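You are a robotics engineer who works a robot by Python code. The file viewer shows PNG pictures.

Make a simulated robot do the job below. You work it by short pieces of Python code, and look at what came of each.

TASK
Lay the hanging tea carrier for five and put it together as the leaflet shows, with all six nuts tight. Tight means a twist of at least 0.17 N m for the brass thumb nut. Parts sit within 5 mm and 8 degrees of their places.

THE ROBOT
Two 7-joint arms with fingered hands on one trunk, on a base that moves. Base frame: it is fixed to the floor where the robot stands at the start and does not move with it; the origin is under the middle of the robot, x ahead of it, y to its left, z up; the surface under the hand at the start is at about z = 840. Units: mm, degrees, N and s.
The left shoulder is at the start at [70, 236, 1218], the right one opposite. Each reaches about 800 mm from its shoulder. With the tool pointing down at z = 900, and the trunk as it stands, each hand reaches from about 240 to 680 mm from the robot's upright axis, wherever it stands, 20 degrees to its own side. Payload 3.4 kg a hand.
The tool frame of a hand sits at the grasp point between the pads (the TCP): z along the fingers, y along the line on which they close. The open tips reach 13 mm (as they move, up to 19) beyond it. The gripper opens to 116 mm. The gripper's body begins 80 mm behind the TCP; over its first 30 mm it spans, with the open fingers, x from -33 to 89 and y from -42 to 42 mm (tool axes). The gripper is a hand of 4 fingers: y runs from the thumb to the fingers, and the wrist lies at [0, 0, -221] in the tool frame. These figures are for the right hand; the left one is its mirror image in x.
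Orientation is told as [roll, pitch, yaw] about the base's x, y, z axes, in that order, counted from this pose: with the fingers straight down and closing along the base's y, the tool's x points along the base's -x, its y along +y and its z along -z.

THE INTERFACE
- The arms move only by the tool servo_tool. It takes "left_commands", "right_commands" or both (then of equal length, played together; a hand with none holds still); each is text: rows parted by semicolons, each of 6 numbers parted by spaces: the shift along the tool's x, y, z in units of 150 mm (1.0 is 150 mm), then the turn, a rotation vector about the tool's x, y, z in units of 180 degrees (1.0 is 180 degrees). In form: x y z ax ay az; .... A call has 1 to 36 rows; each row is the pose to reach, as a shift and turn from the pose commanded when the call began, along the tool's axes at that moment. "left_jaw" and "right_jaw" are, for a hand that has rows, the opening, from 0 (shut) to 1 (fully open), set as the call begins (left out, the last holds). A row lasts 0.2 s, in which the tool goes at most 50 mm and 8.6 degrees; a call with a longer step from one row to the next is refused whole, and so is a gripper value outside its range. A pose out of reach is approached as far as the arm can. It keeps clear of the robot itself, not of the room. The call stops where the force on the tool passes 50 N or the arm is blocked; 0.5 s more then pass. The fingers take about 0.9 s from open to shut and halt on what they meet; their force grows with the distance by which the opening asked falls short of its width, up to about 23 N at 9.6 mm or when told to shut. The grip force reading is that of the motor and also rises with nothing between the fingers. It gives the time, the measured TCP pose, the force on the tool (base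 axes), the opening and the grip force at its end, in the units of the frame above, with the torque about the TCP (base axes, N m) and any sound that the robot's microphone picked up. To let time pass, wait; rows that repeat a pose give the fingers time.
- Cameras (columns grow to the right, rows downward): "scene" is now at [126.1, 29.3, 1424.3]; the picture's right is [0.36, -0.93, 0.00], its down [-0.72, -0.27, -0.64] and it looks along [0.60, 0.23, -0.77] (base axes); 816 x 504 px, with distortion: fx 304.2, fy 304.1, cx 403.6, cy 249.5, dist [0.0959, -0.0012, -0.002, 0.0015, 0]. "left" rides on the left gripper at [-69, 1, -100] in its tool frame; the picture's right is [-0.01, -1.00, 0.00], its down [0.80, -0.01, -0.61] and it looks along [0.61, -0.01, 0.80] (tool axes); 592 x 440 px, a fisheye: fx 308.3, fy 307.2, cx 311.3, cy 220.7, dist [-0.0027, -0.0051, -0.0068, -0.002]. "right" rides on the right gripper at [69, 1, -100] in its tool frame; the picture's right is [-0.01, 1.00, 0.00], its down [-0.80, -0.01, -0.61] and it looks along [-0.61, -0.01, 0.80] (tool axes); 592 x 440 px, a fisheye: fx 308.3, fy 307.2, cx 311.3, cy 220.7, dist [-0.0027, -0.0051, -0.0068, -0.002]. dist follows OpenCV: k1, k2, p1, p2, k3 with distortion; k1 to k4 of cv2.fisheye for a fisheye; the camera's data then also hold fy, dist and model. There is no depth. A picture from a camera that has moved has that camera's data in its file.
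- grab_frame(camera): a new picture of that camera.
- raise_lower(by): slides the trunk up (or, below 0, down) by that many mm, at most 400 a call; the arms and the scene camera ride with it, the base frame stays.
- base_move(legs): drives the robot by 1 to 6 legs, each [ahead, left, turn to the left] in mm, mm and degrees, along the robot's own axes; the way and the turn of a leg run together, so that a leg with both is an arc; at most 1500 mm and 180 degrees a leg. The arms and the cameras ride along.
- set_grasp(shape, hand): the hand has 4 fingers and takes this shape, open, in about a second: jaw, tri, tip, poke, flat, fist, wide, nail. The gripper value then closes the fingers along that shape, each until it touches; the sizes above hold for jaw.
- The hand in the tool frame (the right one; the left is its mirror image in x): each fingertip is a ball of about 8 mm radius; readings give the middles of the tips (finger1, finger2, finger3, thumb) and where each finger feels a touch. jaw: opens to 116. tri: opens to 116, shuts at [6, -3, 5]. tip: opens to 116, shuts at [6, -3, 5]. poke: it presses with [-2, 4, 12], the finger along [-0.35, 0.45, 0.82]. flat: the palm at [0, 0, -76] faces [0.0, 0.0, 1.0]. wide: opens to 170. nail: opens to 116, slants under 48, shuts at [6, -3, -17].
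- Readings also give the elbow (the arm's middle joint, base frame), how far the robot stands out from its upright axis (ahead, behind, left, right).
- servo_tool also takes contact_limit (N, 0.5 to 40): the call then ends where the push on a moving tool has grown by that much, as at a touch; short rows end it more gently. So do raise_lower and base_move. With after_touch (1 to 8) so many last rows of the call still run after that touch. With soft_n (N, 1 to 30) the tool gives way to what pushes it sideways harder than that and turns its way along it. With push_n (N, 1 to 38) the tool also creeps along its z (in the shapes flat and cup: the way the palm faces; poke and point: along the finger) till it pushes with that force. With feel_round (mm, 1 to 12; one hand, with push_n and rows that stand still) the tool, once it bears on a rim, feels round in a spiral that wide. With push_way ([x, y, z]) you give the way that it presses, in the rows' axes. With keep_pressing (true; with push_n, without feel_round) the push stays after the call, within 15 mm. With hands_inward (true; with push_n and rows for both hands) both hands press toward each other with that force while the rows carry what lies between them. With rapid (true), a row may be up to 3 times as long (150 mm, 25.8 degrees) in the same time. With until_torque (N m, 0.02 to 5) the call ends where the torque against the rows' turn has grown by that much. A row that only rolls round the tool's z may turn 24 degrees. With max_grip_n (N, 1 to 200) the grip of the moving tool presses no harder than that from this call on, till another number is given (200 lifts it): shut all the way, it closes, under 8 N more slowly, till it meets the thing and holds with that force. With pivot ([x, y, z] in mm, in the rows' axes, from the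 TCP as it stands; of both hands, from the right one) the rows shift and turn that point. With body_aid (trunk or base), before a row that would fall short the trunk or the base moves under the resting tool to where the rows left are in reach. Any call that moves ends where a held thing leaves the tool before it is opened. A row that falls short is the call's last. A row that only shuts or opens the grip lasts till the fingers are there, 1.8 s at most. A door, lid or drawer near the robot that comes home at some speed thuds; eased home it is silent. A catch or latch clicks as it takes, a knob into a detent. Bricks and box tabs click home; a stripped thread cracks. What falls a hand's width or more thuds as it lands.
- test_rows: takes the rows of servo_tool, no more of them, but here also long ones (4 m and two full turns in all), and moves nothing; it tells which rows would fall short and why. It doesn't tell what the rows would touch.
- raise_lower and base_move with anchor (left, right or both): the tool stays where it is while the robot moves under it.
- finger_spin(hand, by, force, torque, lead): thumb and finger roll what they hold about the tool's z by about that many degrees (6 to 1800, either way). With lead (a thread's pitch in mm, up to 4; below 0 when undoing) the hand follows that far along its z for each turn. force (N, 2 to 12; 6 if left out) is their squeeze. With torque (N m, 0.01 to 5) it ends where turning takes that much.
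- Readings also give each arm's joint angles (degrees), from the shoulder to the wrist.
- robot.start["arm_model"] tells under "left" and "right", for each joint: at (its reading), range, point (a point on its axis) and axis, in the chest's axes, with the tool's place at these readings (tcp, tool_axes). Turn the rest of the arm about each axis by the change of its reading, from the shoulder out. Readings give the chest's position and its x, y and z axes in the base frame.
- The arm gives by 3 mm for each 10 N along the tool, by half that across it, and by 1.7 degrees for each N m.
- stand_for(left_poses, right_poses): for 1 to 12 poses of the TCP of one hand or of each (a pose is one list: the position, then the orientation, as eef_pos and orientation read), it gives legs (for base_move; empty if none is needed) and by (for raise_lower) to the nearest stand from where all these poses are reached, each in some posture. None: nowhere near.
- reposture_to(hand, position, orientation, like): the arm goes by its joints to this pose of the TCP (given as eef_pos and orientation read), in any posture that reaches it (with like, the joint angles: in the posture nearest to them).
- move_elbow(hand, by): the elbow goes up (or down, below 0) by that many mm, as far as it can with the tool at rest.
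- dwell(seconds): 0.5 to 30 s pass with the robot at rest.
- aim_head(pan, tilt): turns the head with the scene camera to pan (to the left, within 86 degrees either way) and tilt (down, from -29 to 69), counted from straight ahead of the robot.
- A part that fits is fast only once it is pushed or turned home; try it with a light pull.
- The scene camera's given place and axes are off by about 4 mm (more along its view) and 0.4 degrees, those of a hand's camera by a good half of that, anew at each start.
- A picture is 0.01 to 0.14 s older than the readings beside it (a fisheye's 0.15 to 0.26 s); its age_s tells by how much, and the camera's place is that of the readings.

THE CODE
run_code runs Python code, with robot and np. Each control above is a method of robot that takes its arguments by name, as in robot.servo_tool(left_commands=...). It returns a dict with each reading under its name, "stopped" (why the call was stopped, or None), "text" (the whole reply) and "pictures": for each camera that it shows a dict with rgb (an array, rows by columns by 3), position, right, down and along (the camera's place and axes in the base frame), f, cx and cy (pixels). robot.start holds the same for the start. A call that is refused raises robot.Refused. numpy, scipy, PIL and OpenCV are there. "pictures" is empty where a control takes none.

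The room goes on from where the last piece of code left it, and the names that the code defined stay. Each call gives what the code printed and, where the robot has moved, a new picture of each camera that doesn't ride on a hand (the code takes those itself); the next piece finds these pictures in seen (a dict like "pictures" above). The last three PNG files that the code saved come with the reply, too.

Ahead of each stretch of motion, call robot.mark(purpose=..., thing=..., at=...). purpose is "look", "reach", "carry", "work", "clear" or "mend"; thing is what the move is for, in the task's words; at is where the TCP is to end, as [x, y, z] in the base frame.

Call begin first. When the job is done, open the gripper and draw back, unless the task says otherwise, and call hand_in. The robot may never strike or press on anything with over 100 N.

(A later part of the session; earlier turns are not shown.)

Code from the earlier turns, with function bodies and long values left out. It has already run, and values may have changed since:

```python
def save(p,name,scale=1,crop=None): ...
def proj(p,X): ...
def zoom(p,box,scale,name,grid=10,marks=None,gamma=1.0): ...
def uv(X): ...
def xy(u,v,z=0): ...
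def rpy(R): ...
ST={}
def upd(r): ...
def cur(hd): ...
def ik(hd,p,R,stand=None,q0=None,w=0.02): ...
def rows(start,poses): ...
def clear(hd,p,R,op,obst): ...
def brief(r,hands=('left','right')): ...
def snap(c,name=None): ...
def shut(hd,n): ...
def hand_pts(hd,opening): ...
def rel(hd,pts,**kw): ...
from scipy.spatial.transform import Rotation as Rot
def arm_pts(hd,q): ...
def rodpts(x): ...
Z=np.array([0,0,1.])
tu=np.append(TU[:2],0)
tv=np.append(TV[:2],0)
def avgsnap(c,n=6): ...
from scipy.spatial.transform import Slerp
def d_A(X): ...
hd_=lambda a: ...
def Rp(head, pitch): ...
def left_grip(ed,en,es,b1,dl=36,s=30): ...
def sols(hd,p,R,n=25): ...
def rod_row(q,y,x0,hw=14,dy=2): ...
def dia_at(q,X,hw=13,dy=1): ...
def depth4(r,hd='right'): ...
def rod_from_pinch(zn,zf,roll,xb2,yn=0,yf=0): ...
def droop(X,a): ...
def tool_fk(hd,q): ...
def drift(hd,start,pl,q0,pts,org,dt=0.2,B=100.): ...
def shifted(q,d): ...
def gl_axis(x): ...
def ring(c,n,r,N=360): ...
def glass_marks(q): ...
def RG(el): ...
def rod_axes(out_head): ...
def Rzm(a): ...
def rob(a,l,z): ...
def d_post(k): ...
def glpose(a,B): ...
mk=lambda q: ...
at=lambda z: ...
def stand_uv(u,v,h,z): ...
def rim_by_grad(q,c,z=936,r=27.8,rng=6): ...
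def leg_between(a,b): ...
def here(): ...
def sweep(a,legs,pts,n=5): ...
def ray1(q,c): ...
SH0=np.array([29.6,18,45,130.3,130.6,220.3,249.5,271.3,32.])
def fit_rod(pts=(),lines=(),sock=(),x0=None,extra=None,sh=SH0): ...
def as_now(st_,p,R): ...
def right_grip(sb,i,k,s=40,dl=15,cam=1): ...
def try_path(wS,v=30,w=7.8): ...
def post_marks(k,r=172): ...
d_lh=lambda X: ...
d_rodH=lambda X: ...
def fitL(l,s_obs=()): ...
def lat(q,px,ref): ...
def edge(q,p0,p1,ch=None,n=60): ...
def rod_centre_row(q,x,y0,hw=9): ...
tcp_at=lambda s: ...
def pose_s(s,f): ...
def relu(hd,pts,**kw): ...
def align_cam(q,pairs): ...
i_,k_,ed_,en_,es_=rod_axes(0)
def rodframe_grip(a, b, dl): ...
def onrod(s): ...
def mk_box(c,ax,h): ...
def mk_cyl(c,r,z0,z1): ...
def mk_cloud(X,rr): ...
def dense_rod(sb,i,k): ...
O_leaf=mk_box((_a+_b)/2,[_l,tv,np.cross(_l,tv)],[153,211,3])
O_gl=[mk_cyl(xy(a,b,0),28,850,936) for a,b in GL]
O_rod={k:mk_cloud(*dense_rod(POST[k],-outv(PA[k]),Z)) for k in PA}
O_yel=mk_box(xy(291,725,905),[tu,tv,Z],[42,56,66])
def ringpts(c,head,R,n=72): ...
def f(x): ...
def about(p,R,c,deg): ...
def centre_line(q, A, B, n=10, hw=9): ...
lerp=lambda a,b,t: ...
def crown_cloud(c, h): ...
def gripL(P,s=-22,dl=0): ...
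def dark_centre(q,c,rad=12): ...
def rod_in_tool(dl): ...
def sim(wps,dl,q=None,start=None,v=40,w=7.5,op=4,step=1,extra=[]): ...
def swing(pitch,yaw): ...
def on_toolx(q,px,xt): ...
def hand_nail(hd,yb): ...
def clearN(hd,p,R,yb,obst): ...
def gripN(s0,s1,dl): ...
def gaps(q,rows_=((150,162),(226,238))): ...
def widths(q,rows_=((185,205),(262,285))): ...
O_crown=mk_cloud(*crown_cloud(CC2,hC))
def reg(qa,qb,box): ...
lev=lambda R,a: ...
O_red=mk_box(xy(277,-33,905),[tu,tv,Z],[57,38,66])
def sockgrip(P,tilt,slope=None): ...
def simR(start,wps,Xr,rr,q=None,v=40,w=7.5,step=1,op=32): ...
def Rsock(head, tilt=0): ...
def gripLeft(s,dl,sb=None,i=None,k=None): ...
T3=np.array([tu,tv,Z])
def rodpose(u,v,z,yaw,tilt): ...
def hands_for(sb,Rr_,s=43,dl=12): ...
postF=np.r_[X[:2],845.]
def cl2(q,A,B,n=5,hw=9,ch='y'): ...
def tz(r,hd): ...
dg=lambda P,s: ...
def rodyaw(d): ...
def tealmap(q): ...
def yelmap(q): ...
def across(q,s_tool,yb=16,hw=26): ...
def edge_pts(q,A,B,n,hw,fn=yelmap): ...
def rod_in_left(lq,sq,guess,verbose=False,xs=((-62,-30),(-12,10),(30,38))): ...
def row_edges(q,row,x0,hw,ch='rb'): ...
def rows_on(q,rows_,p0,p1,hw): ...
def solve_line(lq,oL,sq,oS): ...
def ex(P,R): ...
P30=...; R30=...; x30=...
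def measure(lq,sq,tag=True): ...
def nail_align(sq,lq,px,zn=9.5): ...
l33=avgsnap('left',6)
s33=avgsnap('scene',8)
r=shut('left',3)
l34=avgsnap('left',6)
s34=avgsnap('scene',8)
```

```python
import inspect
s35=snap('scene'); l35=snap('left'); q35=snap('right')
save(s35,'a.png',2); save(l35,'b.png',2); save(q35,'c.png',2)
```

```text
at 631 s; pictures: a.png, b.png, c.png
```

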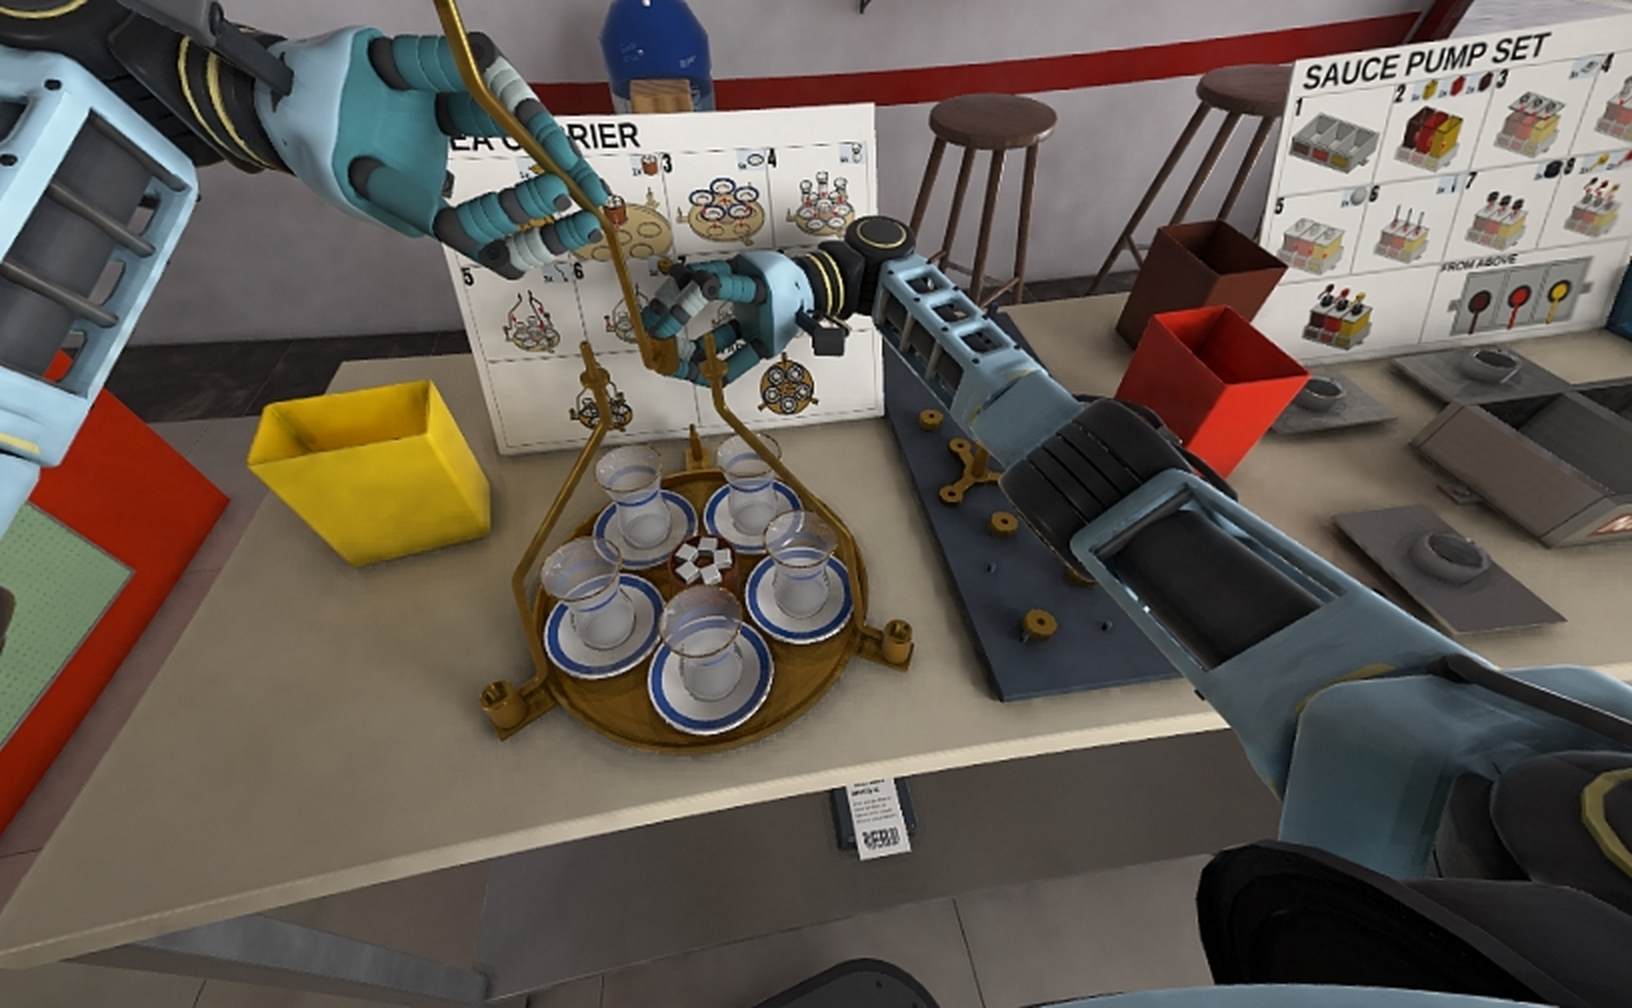

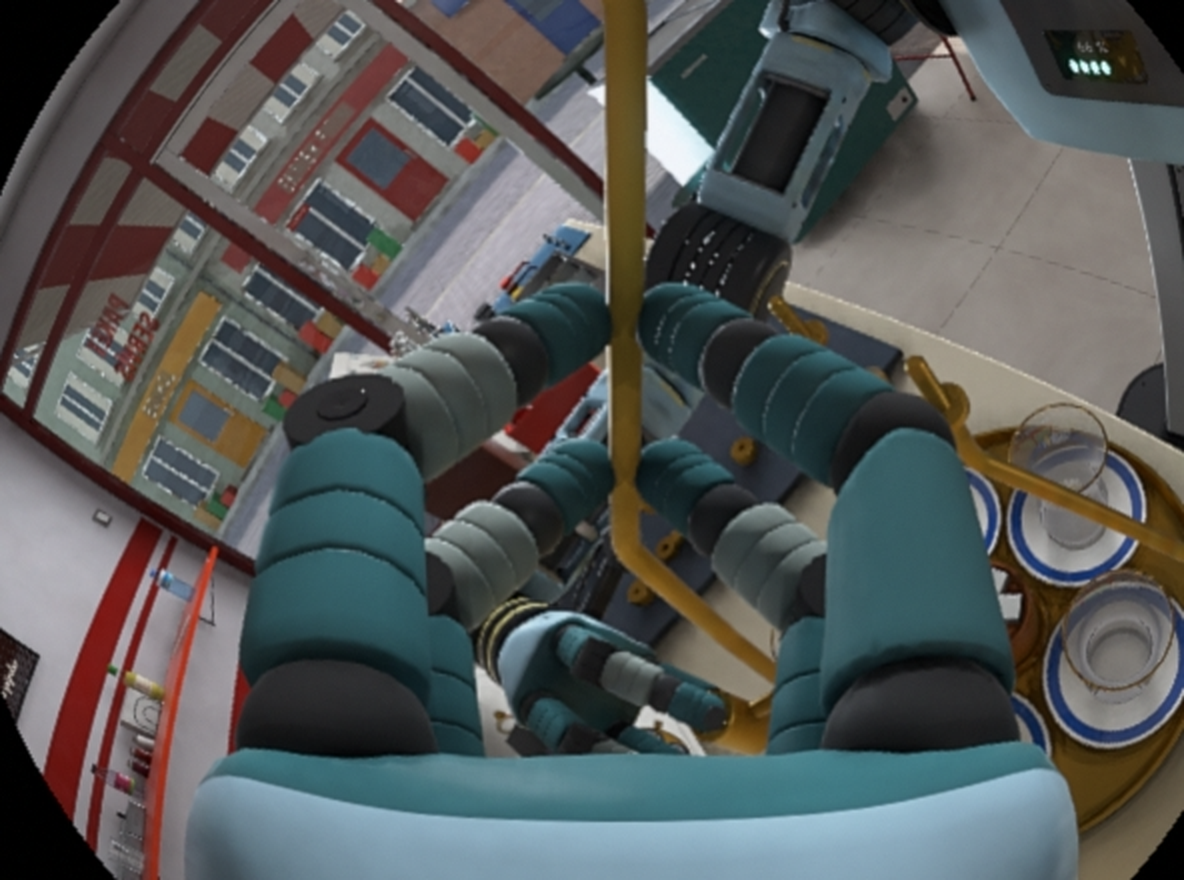

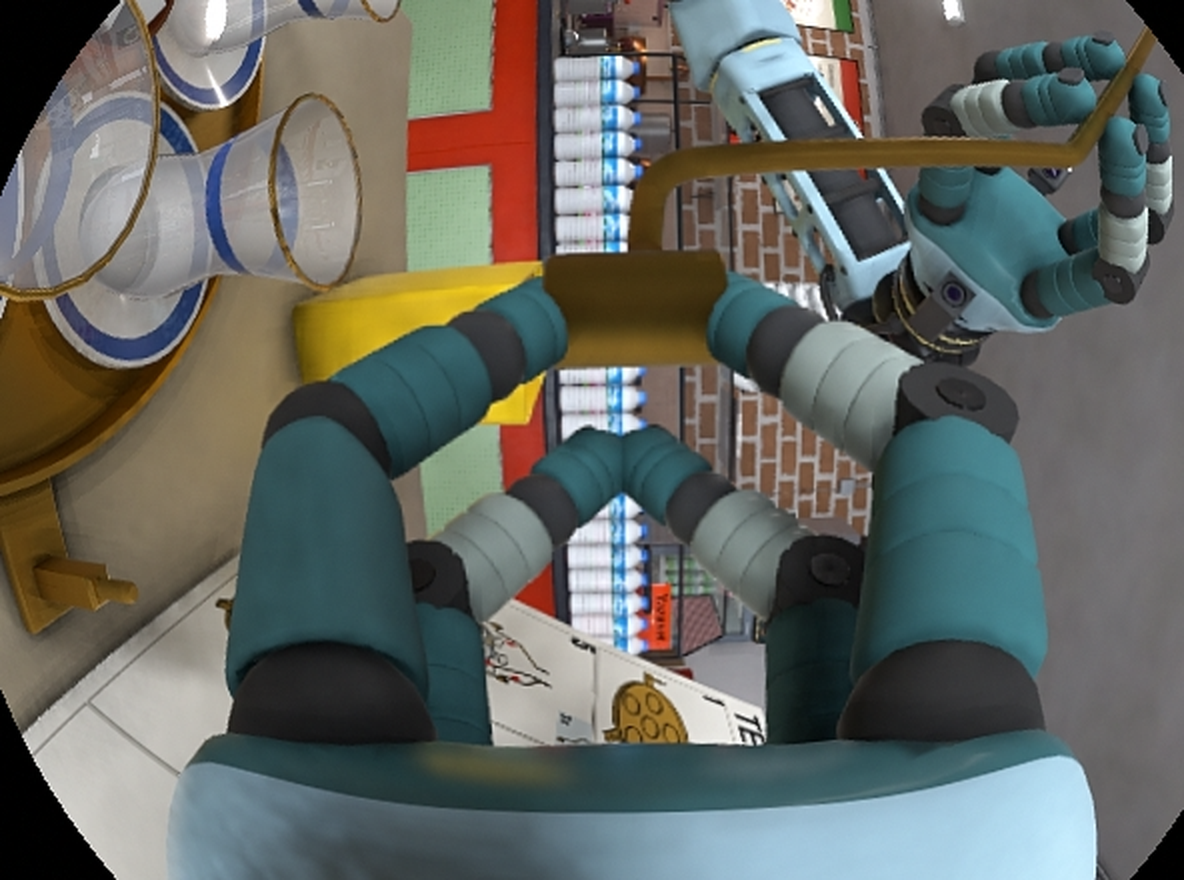

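```python
def rodline(P_):
    L=[P_[k] for k in ('f0','f1','b1','b2','col','tip')]
    return np.vstack([np.linspace(L[i],L[i+1],n) for i,n in zip(range(5),(3,8,8,3,3))]+[P_['sb'][None],P_['st'][None]])
X=rodline(P30)
zoom(s35,(200,0,400,250),4,'a.png',marks=proj(s35,np.vstack([X,postF+47*Z])),grid=10)
zoom(l35,(250,0,420,400),3,'b.png',marks=proj(l35,X),grid=20)
zoom(q35,(230,0,592,220),4,'c.png',marks=proj(q35,X),grid=20)
pL,RL=cur('left'); print('rod in left tool frame',{k:np.round(RL.T@(v-pL),1) for k,v in P30.items()})
print(np.round(RL.T@R30,3))
print(i_, hd_(180), uv(postF))
```

```text
rod in left tool frame {'sb': array([168.4, -57.1,  16.3]), 'st': array([145.8, -34.9,  12.3]), 'f0': array([155.7, -44.6,  14. ]), 'f1': array([134.8, -65.1,  18.3]), 'b1': array([44.4,  2.2,  6.5]), 'b2': array([-79.8,   5.3,   7.6]), 'col': array([-100.5,   25.6,    4. ]), 'tip': array([-115.9,   40.7,    1.3])}
[[-0.7  0.  -0.7]
 [-0.7  0.2  0.7]
 [ 0.1  1.  -0.1]]
[-1.  -0.1 -0. ] [-1.  -0.1  0. ] [341.5 461.4 845. ]
at 631 s; pictures: a.png, b.png, c.png
```

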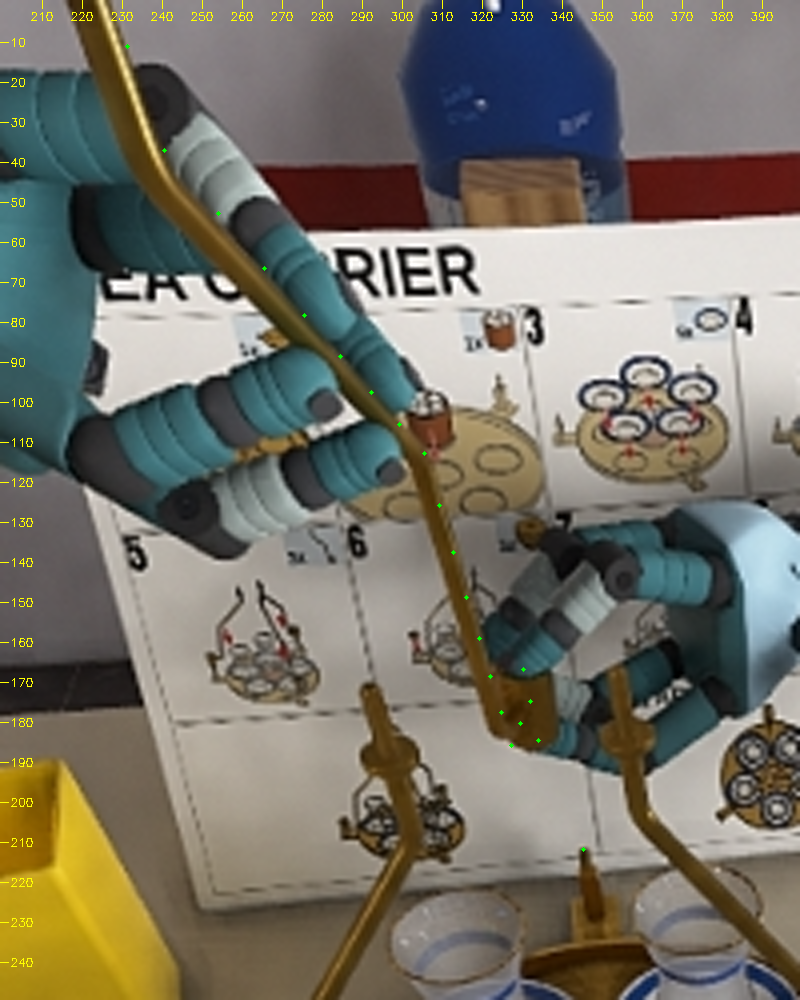

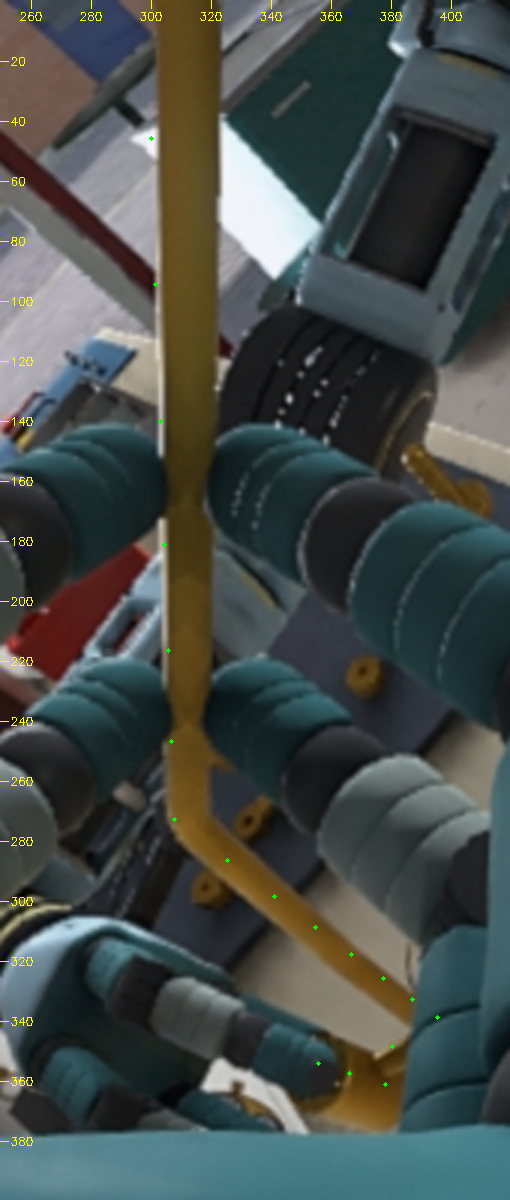

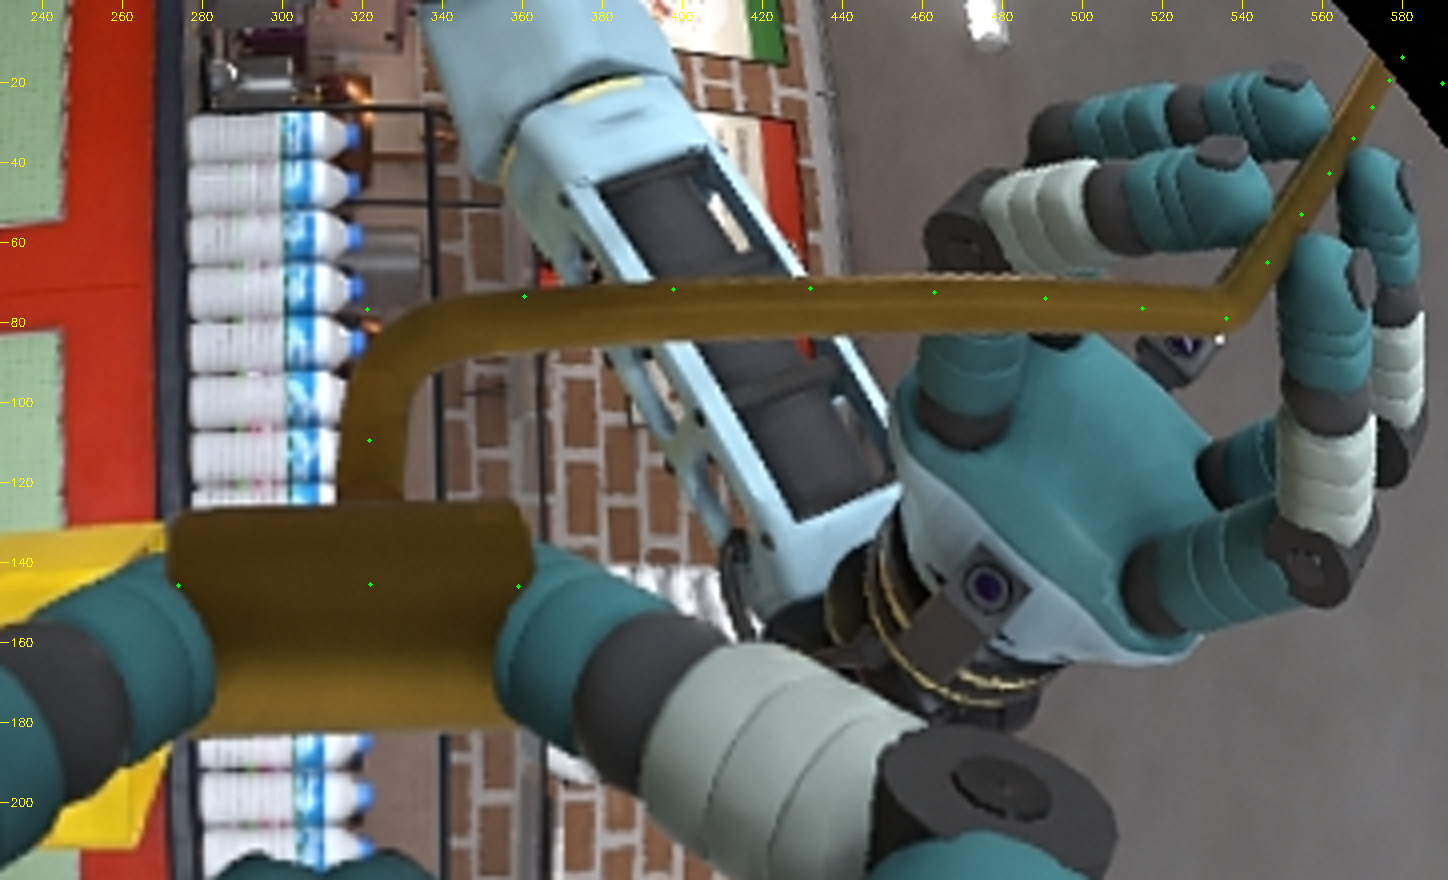

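```python
from scipy.ndimage import map_coordinates
def brass(q):
    im=np.asarray(q['rgb']).astype(np.float32); R_,G_,B_=im[...,0],im[...,1],im[...,2]
    return (R_-B_)/(R_+B_+20)
def seg_obs(q,A,B,ts,r=3.0,search=6,thr=None,g=None):
    g=brass(q) if g is None else g; out=[]
    for t in ts:
        X=A+(B-A)*t; a=proj(q,X)[0]; d=proj(q,X+(B-A)*0.01)[0]-a; d/=np.linalg.norm(d); nn=np.array([-d[1],d[0]])
        w=2*r*q['f']/np.linalg.norm(X-q['position']); hw=w/2+search+3
        if not(3<a[0]<g.shape[1]-3 and 3<a[1]<g.shape[0]-3): continue
        s=np.arange(-hw,hw+.01,0.1); v=np.mean([map_coordinates(g,[a[1]+s*nn[1]+e*d[1],a[0]+s*nn[0]+e*d[0]],order=1) for e in(-1,0,1)],0)
        k=int(w/0.1*0.6); sm=np.convolve(v,np.ones(k)/k,'same'); sm[np.abs(s)>search]=-9; j=int(np.argmax(sm)); hi=sm[j]
        if hi<0.3: continue
        e=[]
        for sg_ in(-1,1):
            jo=int(np.clip(j+sg_*(w/2+2.5)/0.1,0,len(s)-1)); lo=v[jo]; th=(hi+lo)/2; jj=j
            if lo>hi-0.2: break
            while 0<jj<len(s)-1 and v[jj]>th: jj+=sg_
            e.append(s[jj])
        if len(e)==2 and 0.6*w<e[1]-e[0]<1.45*w+1: out.append((a+nn*(e[0]+e[1])/2,e[1]-e[0],w))
    return out
def obs_all(P_,spec,search=8):
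    L=[]
    for q,key,ts,sg_ in spec:
        for c,w,w0 in seg_obs(q,P_[key[0]],P_[key[1]],ts,search=search): L.append((q,key,c,sg_))
    return L
spec=[(s35,('b2','col'),np.linspace(.2,.7,3),.4),(s35,('b1','b2'),np.linspace(.1,.9,9),.4),(s35,('f1','b1'),np.linspace(.2,.85,7),.4),
      (l35,('b1','b2'),[.1,.3,.35,.4,.65,.7,.75,.8,.85],.3),(l35,('f1','b1'),np.linspace(.3,.9,6),.4),
      (q35,('f1','b1'),np.linspace(.15,.9,7),.4),(q35,('b1','b2'),[.08,.35,.75,.85],.6)]
P_=P30; x_=x30
for it in range(3):
    L=obs_all(P_,spec,search=13 if it==0 else 5)
    x_,P_,R_,res=fit_rod(lines=L,x0=x_)
    print(len(L),np.round(res,1)); 
x35,P35,R35=x_,P_,R_
print(np.round(uv(P35['sb']),1),np.round(T3.T@R35,3) if T3.shape==(3,3) else '')
print('in left',{k:np.round(RL.T@(v-pL),1) for k,v in P35.items()})
pR,RR=cur('right'); print('in right',{k:np.round(RR.T@(v-pR),1) for k,v in P35.items() if k in('sb','st')})
X=rodline(P35)
zoom(s35,(200,0,400,250),4,'a.png',marks=proj(s35,np.vstack([X,postF+47*Z])),grid=10)
zoom(l35,(250,0,420,400),3,'b.png',marks=proj(l35,X),grid=20)
zoom(q35,(230,0,592,220),4,'c.png',marks=proj(q35,X),grid=20)
print(T3, tu, tv)
```

```text
34 [-0.4 -0.6  0.   2.7  0.4  0.2 -0.9 -0.3  0.2  0.6  0.5  0.2 -0.1 -1.4  2.3  2.1  2.   0.2 -0.4  0.3  0.9  1.4  1.1 -0.1  0.2  1.   1.1  1.2  0.5  0.2  1.8
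  2.3  3.1  3. ]
36 [-0.4 -0.6 -0.8  0.4  4.   0.5 -0.4  0.2  0.4  0.7  0.5 -0.  -0.4 -1.6  2.1  2.   1.9  1.8  0.3  0.3 -0.3  0.1  0.7  1.2  1.1 -0.   0.5  0.9  1.4  1.3  0.5
  0.2  2.   2.4  3.   3. ]
38 [-0.3 -0.6 -0.8  0.4  3.9  0.5 -0.3  0.1  0.4  0.9  0.6 -0.1 -0.4 -1.8  2.3  1.9  1.8  1.6  0.9  0.4 -1.   0.2 -0.2  0.   0.6  1.1  1.3  0.1  0.5  0.9  1.3
  1.3  0.4  0.   2.   2.5  2.9  3. ]
[ 278.6  468.1 1005.4] [[-1. -0.  0.]
 [ 0. -1. -0.]
 [ 0. -0.  1.]]
in left {'sb': array([169.9, -57. ,  13.2]), 'st': array([146.9, -34.9,  10.6]), 'f0': array([157. , -44.6,  11.8]), 'f1': array([136.5, -65.8,  13.8]), 'b1': array([44.8,  0.4,  5.8]), 'b2': array([-79.4,   0.9,   4.4]), 'col': array([-100.4,   21. ,    2.1]), 'tip': array([-116.2,   36. ,    0.3])}
in right {'sb': array([ 18.9, -14.4,   6.9]), 'st': array([19.8, 17.6,  6.5])}
[[ 1.   0.1  0. ]
 [-0.1  1.   0. ]
 [ 0.   0.   1. ]] [1.  0.1 0. ] [-0.1  1.   0. ]
at 631 s; pictures: a.png, b.png, c.png
```

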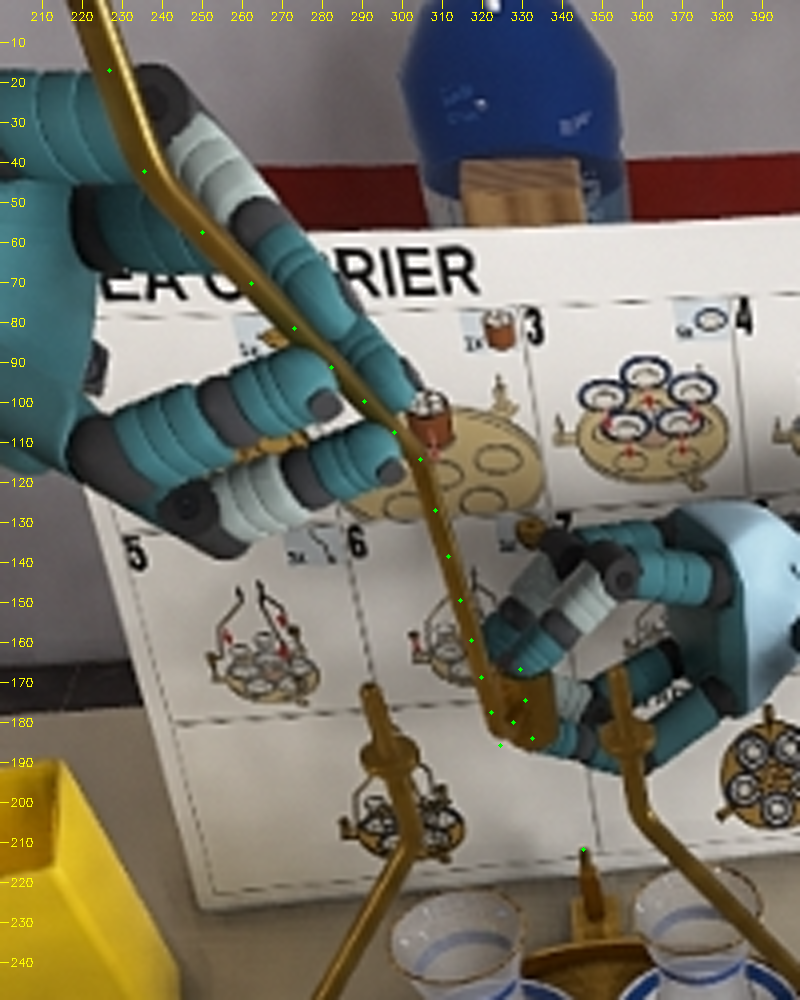

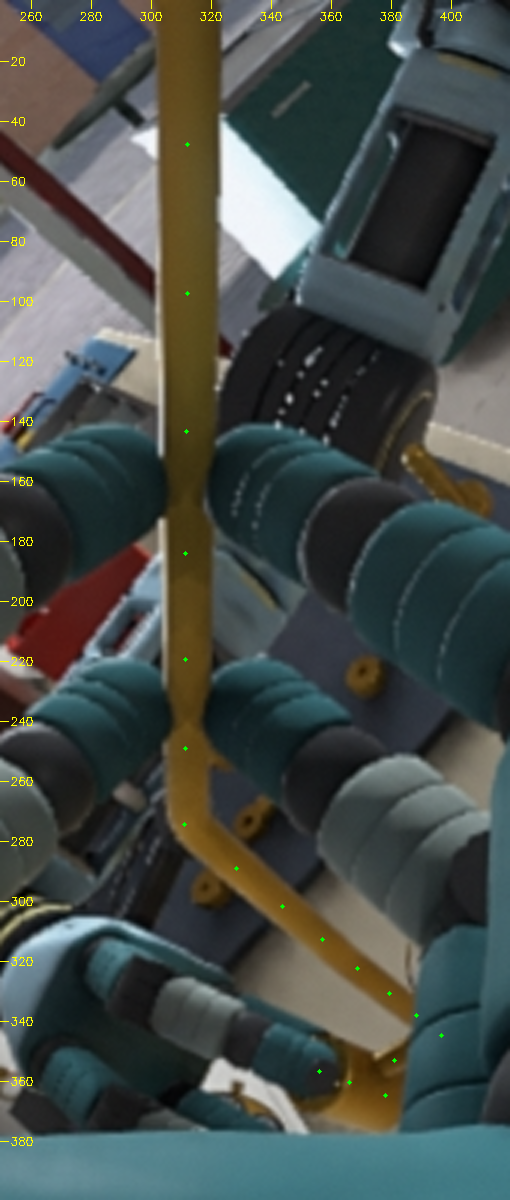

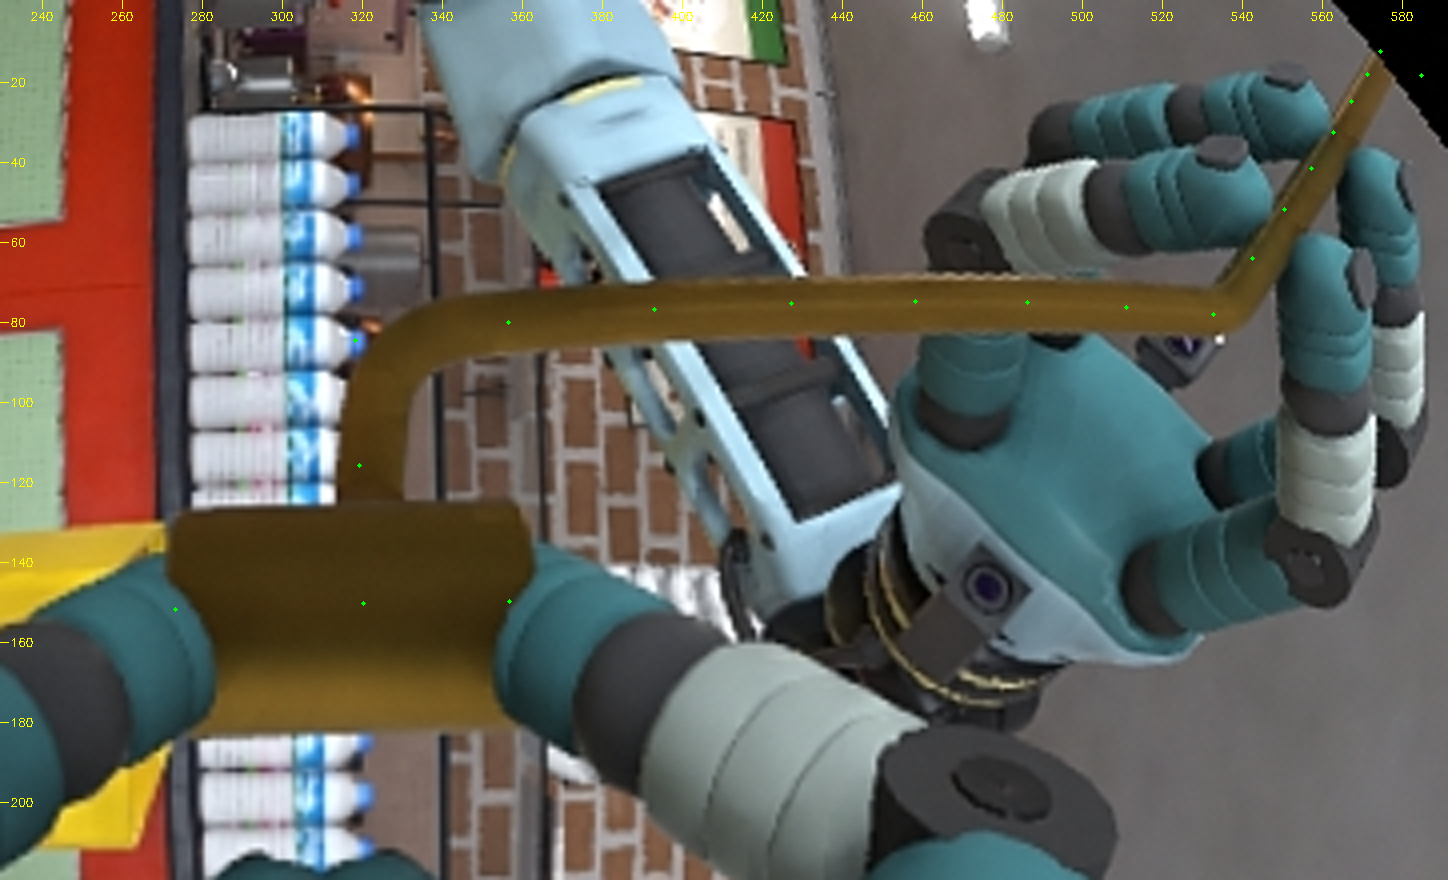

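```python
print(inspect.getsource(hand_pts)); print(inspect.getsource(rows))
pL,RL=cur('left'); pR,RR=cur('right')
Rrel=RL.T@R35; prel=RL.T@(P35['sb']-pL)
Rup=np.column_stack([-tu,-tv,Z])
def leftFor(sb,Rr=Rup): R=Rr@Rrel.T; return sb-R@prel,R
pH,RH=leftFor(postF+54*Z); print(np.round(uv(pH),1),np.round(rpy(RH),1),'turn',np.degrees(Rot.from_matrix(RH@RL.T).as_rotvec()).round(1))
print(type(O_rod),O_rod.keys() if hasattr(O_rod,'keys') else '')
# left path
def lpath():
    out=[(pL,RL)]*3
    sl=Slerp([0,1],Rot.from_matrix([R35,Rup])); a=P35['sb']; b=postF+54*Z
    for f,fz in[(0.14,0.08),(0.42,0.32),(0.72,0.62),(0.93,0.88),(1,1)]:
        s=a+(b-a)*np.array([f,f,fz]); out.append(leftFor(s,sl(f).as_matrix()))
    return out
LP=lpath()
q=ST['left_joint angles']
for p_,R_ in LP[2:]+[leftFor(postF+h*Z) for h in(30,0)]:
    q,e=ik('left',p_,R_,None,q); A=arm_pts('left',q); FA=np.linspace(A[3],A[5],16)
    Rr=R_@Rrel; sb=p_+R_@prel; X,rr=dense_rod(sb,Rr[:,0],Rr[:,2])
    print(np.round(uv(p_)),'sb',np.round(uv(sb)),'rod',[int((o(X)-rr).min()) for o in[O_gl[2],O_gl[3],O_rod['left'],O_rod['right'],O_leaf]],'hand',[int(c) for c in clear('left',p_,R_,6,[O_gl[3],O_gl[4],O_rod['left'],O_rod['right'],O_leaf,O_yel])],'fa',[int(o(FA).min()-45) for o in(O_leaf,O_yel,O_rod['left'])],np.round(q),round(e,1))
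```

```text
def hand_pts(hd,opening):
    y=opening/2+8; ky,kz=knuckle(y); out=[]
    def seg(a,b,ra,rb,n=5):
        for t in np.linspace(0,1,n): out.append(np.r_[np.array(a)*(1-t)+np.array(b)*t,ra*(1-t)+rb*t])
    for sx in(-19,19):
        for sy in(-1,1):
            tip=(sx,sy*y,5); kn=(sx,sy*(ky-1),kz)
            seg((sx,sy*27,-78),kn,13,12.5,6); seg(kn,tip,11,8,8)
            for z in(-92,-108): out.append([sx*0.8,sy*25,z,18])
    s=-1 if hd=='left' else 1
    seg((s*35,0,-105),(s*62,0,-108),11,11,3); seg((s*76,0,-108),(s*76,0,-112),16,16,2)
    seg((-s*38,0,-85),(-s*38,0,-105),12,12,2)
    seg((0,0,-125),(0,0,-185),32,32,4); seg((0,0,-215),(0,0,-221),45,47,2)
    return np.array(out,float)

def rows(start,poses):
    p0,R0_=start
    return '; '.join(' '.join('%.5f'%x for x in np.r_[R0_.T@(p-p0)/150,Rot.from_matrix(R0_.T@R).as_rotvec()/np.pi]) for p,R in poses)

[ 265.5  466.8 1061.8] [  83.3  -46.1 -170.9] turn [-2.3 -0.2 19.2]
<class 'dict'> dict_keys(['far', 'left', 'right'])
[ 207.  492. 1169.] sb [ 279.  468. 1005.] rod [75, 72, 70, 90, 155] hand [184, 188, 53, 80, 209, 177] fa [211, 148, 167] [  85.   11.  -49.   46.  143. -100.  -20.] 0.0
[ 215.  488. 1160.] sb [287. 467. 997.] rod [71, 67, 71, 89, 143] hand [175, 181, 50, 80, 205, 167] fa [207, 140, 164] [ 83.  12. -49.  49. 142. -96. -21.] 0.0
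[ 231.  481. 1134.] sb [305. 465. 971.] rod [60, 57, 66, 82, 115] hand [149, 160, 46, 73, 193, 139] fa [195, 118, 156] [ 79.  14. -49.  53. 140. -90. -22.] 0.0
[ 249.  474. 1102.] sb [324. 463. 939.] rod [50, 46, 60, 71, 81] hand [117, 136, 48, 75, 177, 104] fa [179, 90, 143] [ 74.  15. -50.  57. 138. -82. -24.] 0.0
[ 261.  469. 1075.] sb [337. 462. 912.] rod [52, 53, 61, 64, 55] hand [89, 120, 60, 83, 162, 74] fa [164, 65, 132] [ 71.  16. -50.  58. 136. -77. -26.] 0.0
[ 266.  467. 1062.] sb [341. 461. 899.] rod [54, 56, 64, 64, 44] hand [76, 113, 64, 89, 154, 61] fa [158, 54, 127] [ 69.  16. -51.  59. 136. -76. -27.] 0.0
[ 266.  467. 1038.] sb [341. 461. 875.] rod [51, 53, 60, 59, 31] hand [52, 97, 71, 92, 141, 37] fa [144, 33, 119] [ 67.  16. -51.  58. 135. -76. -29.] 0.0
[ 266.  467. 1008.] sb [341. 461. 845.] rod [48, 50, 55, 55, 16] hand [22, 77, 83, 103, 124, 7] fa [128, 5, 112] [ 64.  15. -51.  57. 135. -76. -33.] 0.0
at 631 s; pictures: none, as the robot has not moved
```

```python
def camAt(q,p,R):
    p0,R0=q['tcp']; D=R@R0.T; o=dict(q); o['position']=p+D@(np.array(q['position'])-p0)
    for k in('right','down','along'): o[k]=D@np.array(q[k])
    o['tcp']=(p,R); return o
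def occl(hd,q,op,X):
    p,R=q['tcp']; H=hand_pts(hd,op); H=H[H[:,2]>-100]; P=p+H[:,:3]@R.T; o=np.array(q['position']); out=[]
    for x in X:
        d=x-o; L=np.linalg.norm(d); d/=L; t=np.clip((P-o)@d,25,L); out.append(round(float((np.linalg.norm(P-o-t[:,None]*d,axis=1)-H[:,3]).min()),1))
    return out
XS=[postF+h*Z for h in(0,20,33,47,54,70,86)]
for (u_,v_,z_,h_) in[(335,390,1010,100),(320,380,1010,105),(310,370,1015,110),(330,370,1005,105),(300,380,1015,112)]:
    p_,R_=xy(u_,v_,z_),Rsock(h_); c=camAt(q35,p_,R_); q,e=ik('right',p_,R_); A=arm_pts('right',q); FA=np.linspace(A[3],A[5],16)
    print(u_,v_,z_,h_,np.round(uv(c['position'])),np.round(proj(c,XS)[[0,3,6]]).tolist(),occl('right',c,50,XS),np.round(q),round(e,1),[int(c) for c in clear('right',p_,R_,50,[O_crown,O_gl[2],O_leaf,O_red])],[int(o(FA).min()-45) for o in(O_leaf,O_red,O_crown)])
print(np.round(uv(pR)))
```

```text
335 390 1010 100 [ 285.  279. 1010.] [[92.0, 177.0], [141.0, 172.0], [190.0, 169.0]] [7.9, 5.5, 4.7, 3.0, 1.7, -1.3, -4.4] [ 57.  30. -31.  52. 131. -87. -81.] 0.0 [76, 57, 56, 129] [68, 96, 14]
320 380 1010 105 [ 280.  265. 1010.] [[104.0, 199.0], [151.0, 197.0], [199.0, 195.0]] [0.8, -1.9, -2.8, -4.9, -6.7, -9.1, -4.5] [ 58.  30. -31.  49. 133. -93. -81.] 0.0 [79, 50, 63, 124] [70, 94, 17]
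310 370 1015 110 [ 280.  252. 1015.] [[109.0, 217.0], [154.0, 216.0], [199.0, 215.0]] [-3.4, -7.1, -7.2, -9.0, -7.0, -4.6, -0.1] [  61.   29.  -32.   44.  133. -100.  -82.] 0.0 [75, 52, 67, 124] [70, 97, 24]
330 370 1005 105 [ 290.  255. 1005.] [[113.0, 183.0], [161.0, 180.0], [208.0, 177.0]] [3.1, 1.9, -0.1, -2.1, -3.9, -7.2, -6.7] [ 61.  28. -32.  42. 132. -97. -84.] 0.0 [70, 57, 52, 117] [70, 94, 20]
300 380 1015 112 [ 274.  261. 1015.] [[104.0, 236.0], [150.0, 236.0], [196.0, 237.0]] [-3.4, -8.9, -11.8, -7.8, -5.7, -1.2, 3.5] [  60.   28.  -33.   47.  133. -100.  -82.] 0.0 [80, 44, 60, 135] [62, 102, 20]
[ 299.  470. 1020.]
at 631 s; pictures: none, as the robot has not moved
```

```python
for (u_,v_,z_,h_) in[(345,400,1015,98),(345,395,1015,100),(350,410,1020,95),(345,380,1010,98),(350,390,1015,100),(355,400,1020,100)]:
    p_,R_=xy(u_,v_,z_),Rsock(h_); c=camAt(q35,p_,R_); q,e=ik('right',p_,R_); A=arm_pts('right',q); FA=np.linspace(A[3],A[5],16)
    print(u_,v_,z_,h_,np.round(uv(c['position'])),np.round(proj(c,XS)[[0,3,6]]).tolist(),occl('right',c,50,XS),np.round(q),round(e,1),[int(c) for c in clear('right',p_,R_,50,[O_crown,O_gl[2],O_leaf,O_red])],[int(o(FA).min()-45) for o in(O_leaf,O_red,O_crown)])
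```

```text
345 400 1015 98 [ 291.  290. 1015.] [[76.0, 167.0], [124.0, 161.0], [175.0, 156.0]] [13.0, 10.2, 8.9, 8.3, 7.6, 5.0, 1.8] [ 58.  29. -31.  51. 130. -84. -80.] 0.0 [80, 66, 52, 139] [63, 102, 16]
345 395 1015 100 [ 295.  284. 1015.] [[81.0, 167.0], [129.0, 161.0], [178.0, 157.0]] [12.0, 9.5, 8.3, 7.7, 6.6, 4.0, 0.9] [ 60.  27. -32.  46. 131. -88. -82.] 0.0 [86, 67, 51, 137] [61, 104, 19]
350 410 1020 95 [ 291.  303. 1020.] [[61.0, 163.0], [108.0, 156.0], [158.0, 150.0]] [17.0, 13.9, 12.2, 10.8, 10.4, 8.9, 6.2] [ 56.  29. -30.  55. 129. -79. -78.] 0.0 [78, 71, 52, 147] [65, 105, 16]
345 380 1010 98 [ 291.  270. 1010.] [[96.0, 157.0], [144.0, 151.0], [193.0, 146.0]] [11.9, 10.5, 10.2, 8.2, 7.2, 4.6, 1.6] [ 57.  30. -30.  50. 131. -87. -81.] 0.0 [79, 67, 49, 119] [74, 90, 19]
350 390 1015 100 [ 300.  279. 1015.] [[83.0, 159.0], [131.0, 152.0], [180.0, 147.0]] [13.4, 11.3, 10.5, 9.8, 8.7, 6.3, 3.6] [ 62.  27. -32.  43. 131. -90. -83.] 0.0 [91, 72, 46, 134] [61, 105, 22]
355 400 1020 100 [ 305.  289. 1020.] [[70.0, 157.0], [116.0, 150.0], [166.0, 144.0]] [16.2, 13.6, 12.4, 11.5, 11.4, 9.4, 6.8] [ 64.  25. -33.  40. 130. -90. -83.] 0.0 [97, 77, 45, 146] [53, 115, 25]
at 631 s; pictures: none, as the robot has not moved
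```

```python
pV,RV=xy(350,395,1018),Rsock(99)
slR=Slerp([0,1],Rot.from_matrix([RR,RV])); zb=-RR[:,2]
RP=[(pR,RR),(pR,RR),(pR+12*zb,RR),(pR+44*zb,slR(.15).as_matrix()),(xy(334,408,1019),slR(.5).as_matrix()),(xy(346,398,1018),slR(.85).as_matrix()),(pV,RV),(pV,RV)]
a=dict(left_commands=rows((pL,RL),LP),right_commands=rows((pR,RR),RP))
print(len(LP),len(RP),robot.test_rows(**a)['text'])
robot.mark(purpose='carry',thing='third rod to the far post',at=[float(v) for v in leftFor(postF)[0]])
r=upd(robot.servo_tool(left_commands='0 0 0 0 0 0',left_jaw=0.0,max_grip_n=13))
t_,b_=tz(r,'left'); print(r['time'],t_,b_,r['left_finger_force'],r['left_fingertips'],r['left_touch'])
if all(t is not None and -0.9<t-b_<1.4 for t in t_):
    r=upd(robot.servo_tool(**a,right_jaw=0.45)); brief(r); print(tz(r,'left'),r['left_fingertips'],r['left_touch'])
else:
    r=upd(robot.servo_tool(left_commands='0 0 0 0 0 0',left_jaw=0.0,max_grip_n=3)); print('NOT CENTRED',tz(r,'left'))
```

```text
8 8 every row is in reach
left fingertips at the last pose, as now bent (base frame): [[521.0, 540.0, 1081.0], [546.0, 545.0, 1053.0], [532.0, 544.0, 1040.0], [507.0, 541.0, 1068.0]]
right fingertips at the last pose, as now bent (base frame): [[600.0, 486.0, 1035.0], [636.0, 498.0, 1021.0], [636.0, 497.0, 1011.0], [601.0, 485.0, 1004.0]]
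631.1 [4.55, 5.1] 3.83 13.2 [[-18.8, 9.0, 4.4], [19.2, 9.2, 3.6], [18.6, -8.9, 3.4], [-19.1, -8.1, 3.9]] [[-18.8, 4.5, 4.6], [18.1, 2.6, 4.8], [18.8, -4.4, 5.4], [-19.6, -2.4, 4.5]]
left pos [525.0, 547.6, 1061.3] rpy [83.4, -46.6, -171.4] F [-0.9, 0.4, -0.7] T [0.0, 0.06, 0.0] w 2.9 gf 12.9 q [68, 15, -48, 59, 134, -77, -26]
right pos [620.5, 487.2, 1018.3] rpy [90.0, 0.0, 17.5] F [0.3, -0.7, -0.8] T [0.05, -0.01, 0.0] w 51.8 gf 0.1 q [60, 27, -30, 46, 129, -88, -81]
  t 635.0 chest z 1095.7 ['left_touch: [[-19.0, 3.9, 5.4], [17.9, 3.0, 4.5], [18.9, -4.7, 5.1], [-18.4, -3.3, 4.3]]']
([4.85, 4.8], 4.03) [[-18.8, 9.0, 4.4], [19.6, 7.8, 4.4], [18.6, -8.9, 3.4], [-19.1, -8.1, 3.9]] [[-19.0, 3.9, 5.4], [17.9, 3.0, 4.5], [18.9, -4.7, 5.1], [-18.4, -3.3, 4.3]]
at 635 s; pictures: scene
```

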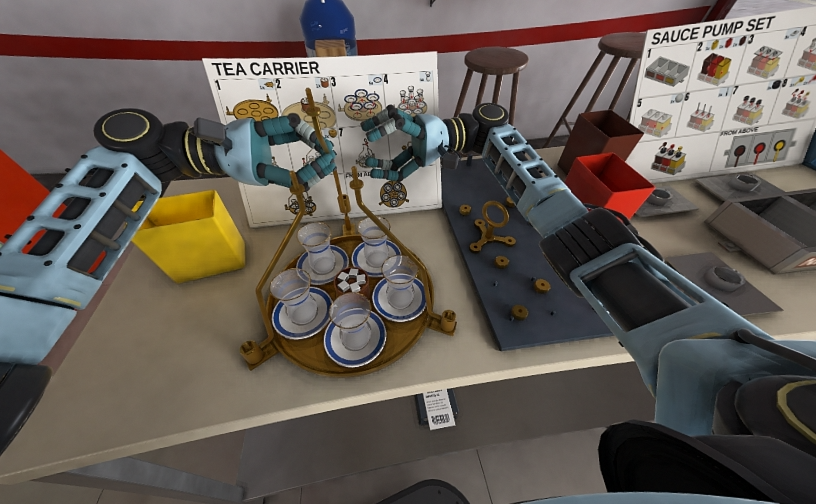

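```python
s36=avgsnap('scene',4); l36=avgsnap('left',3); q36=avgsnap('right',4)
pL2,RL2=cur('left'); xg=np.r_[pL2+RL2@prel,Rot.from_matrix(RL2@Rrel).as_rotvec()]; Pg,Rg=rodpts(np.r_[xg,SH0])
X=np.vstack([rodline(Pg),postF+47*Z,postF+33*Z,postF])
zoom(s36,(295,75,385,245),6,'a.png',marks=proj(s36,X),grid=10)
zoom(q36,(50,90,250,210),7,'b.png',marks=proj(q36,X),grid=10)
zoom(l36,(250,0,440,400),3,'c.png',marks=proj(l36,X),grid=20)
```

```text
at 635 s; pictures: a.png, b.png, c.png
```

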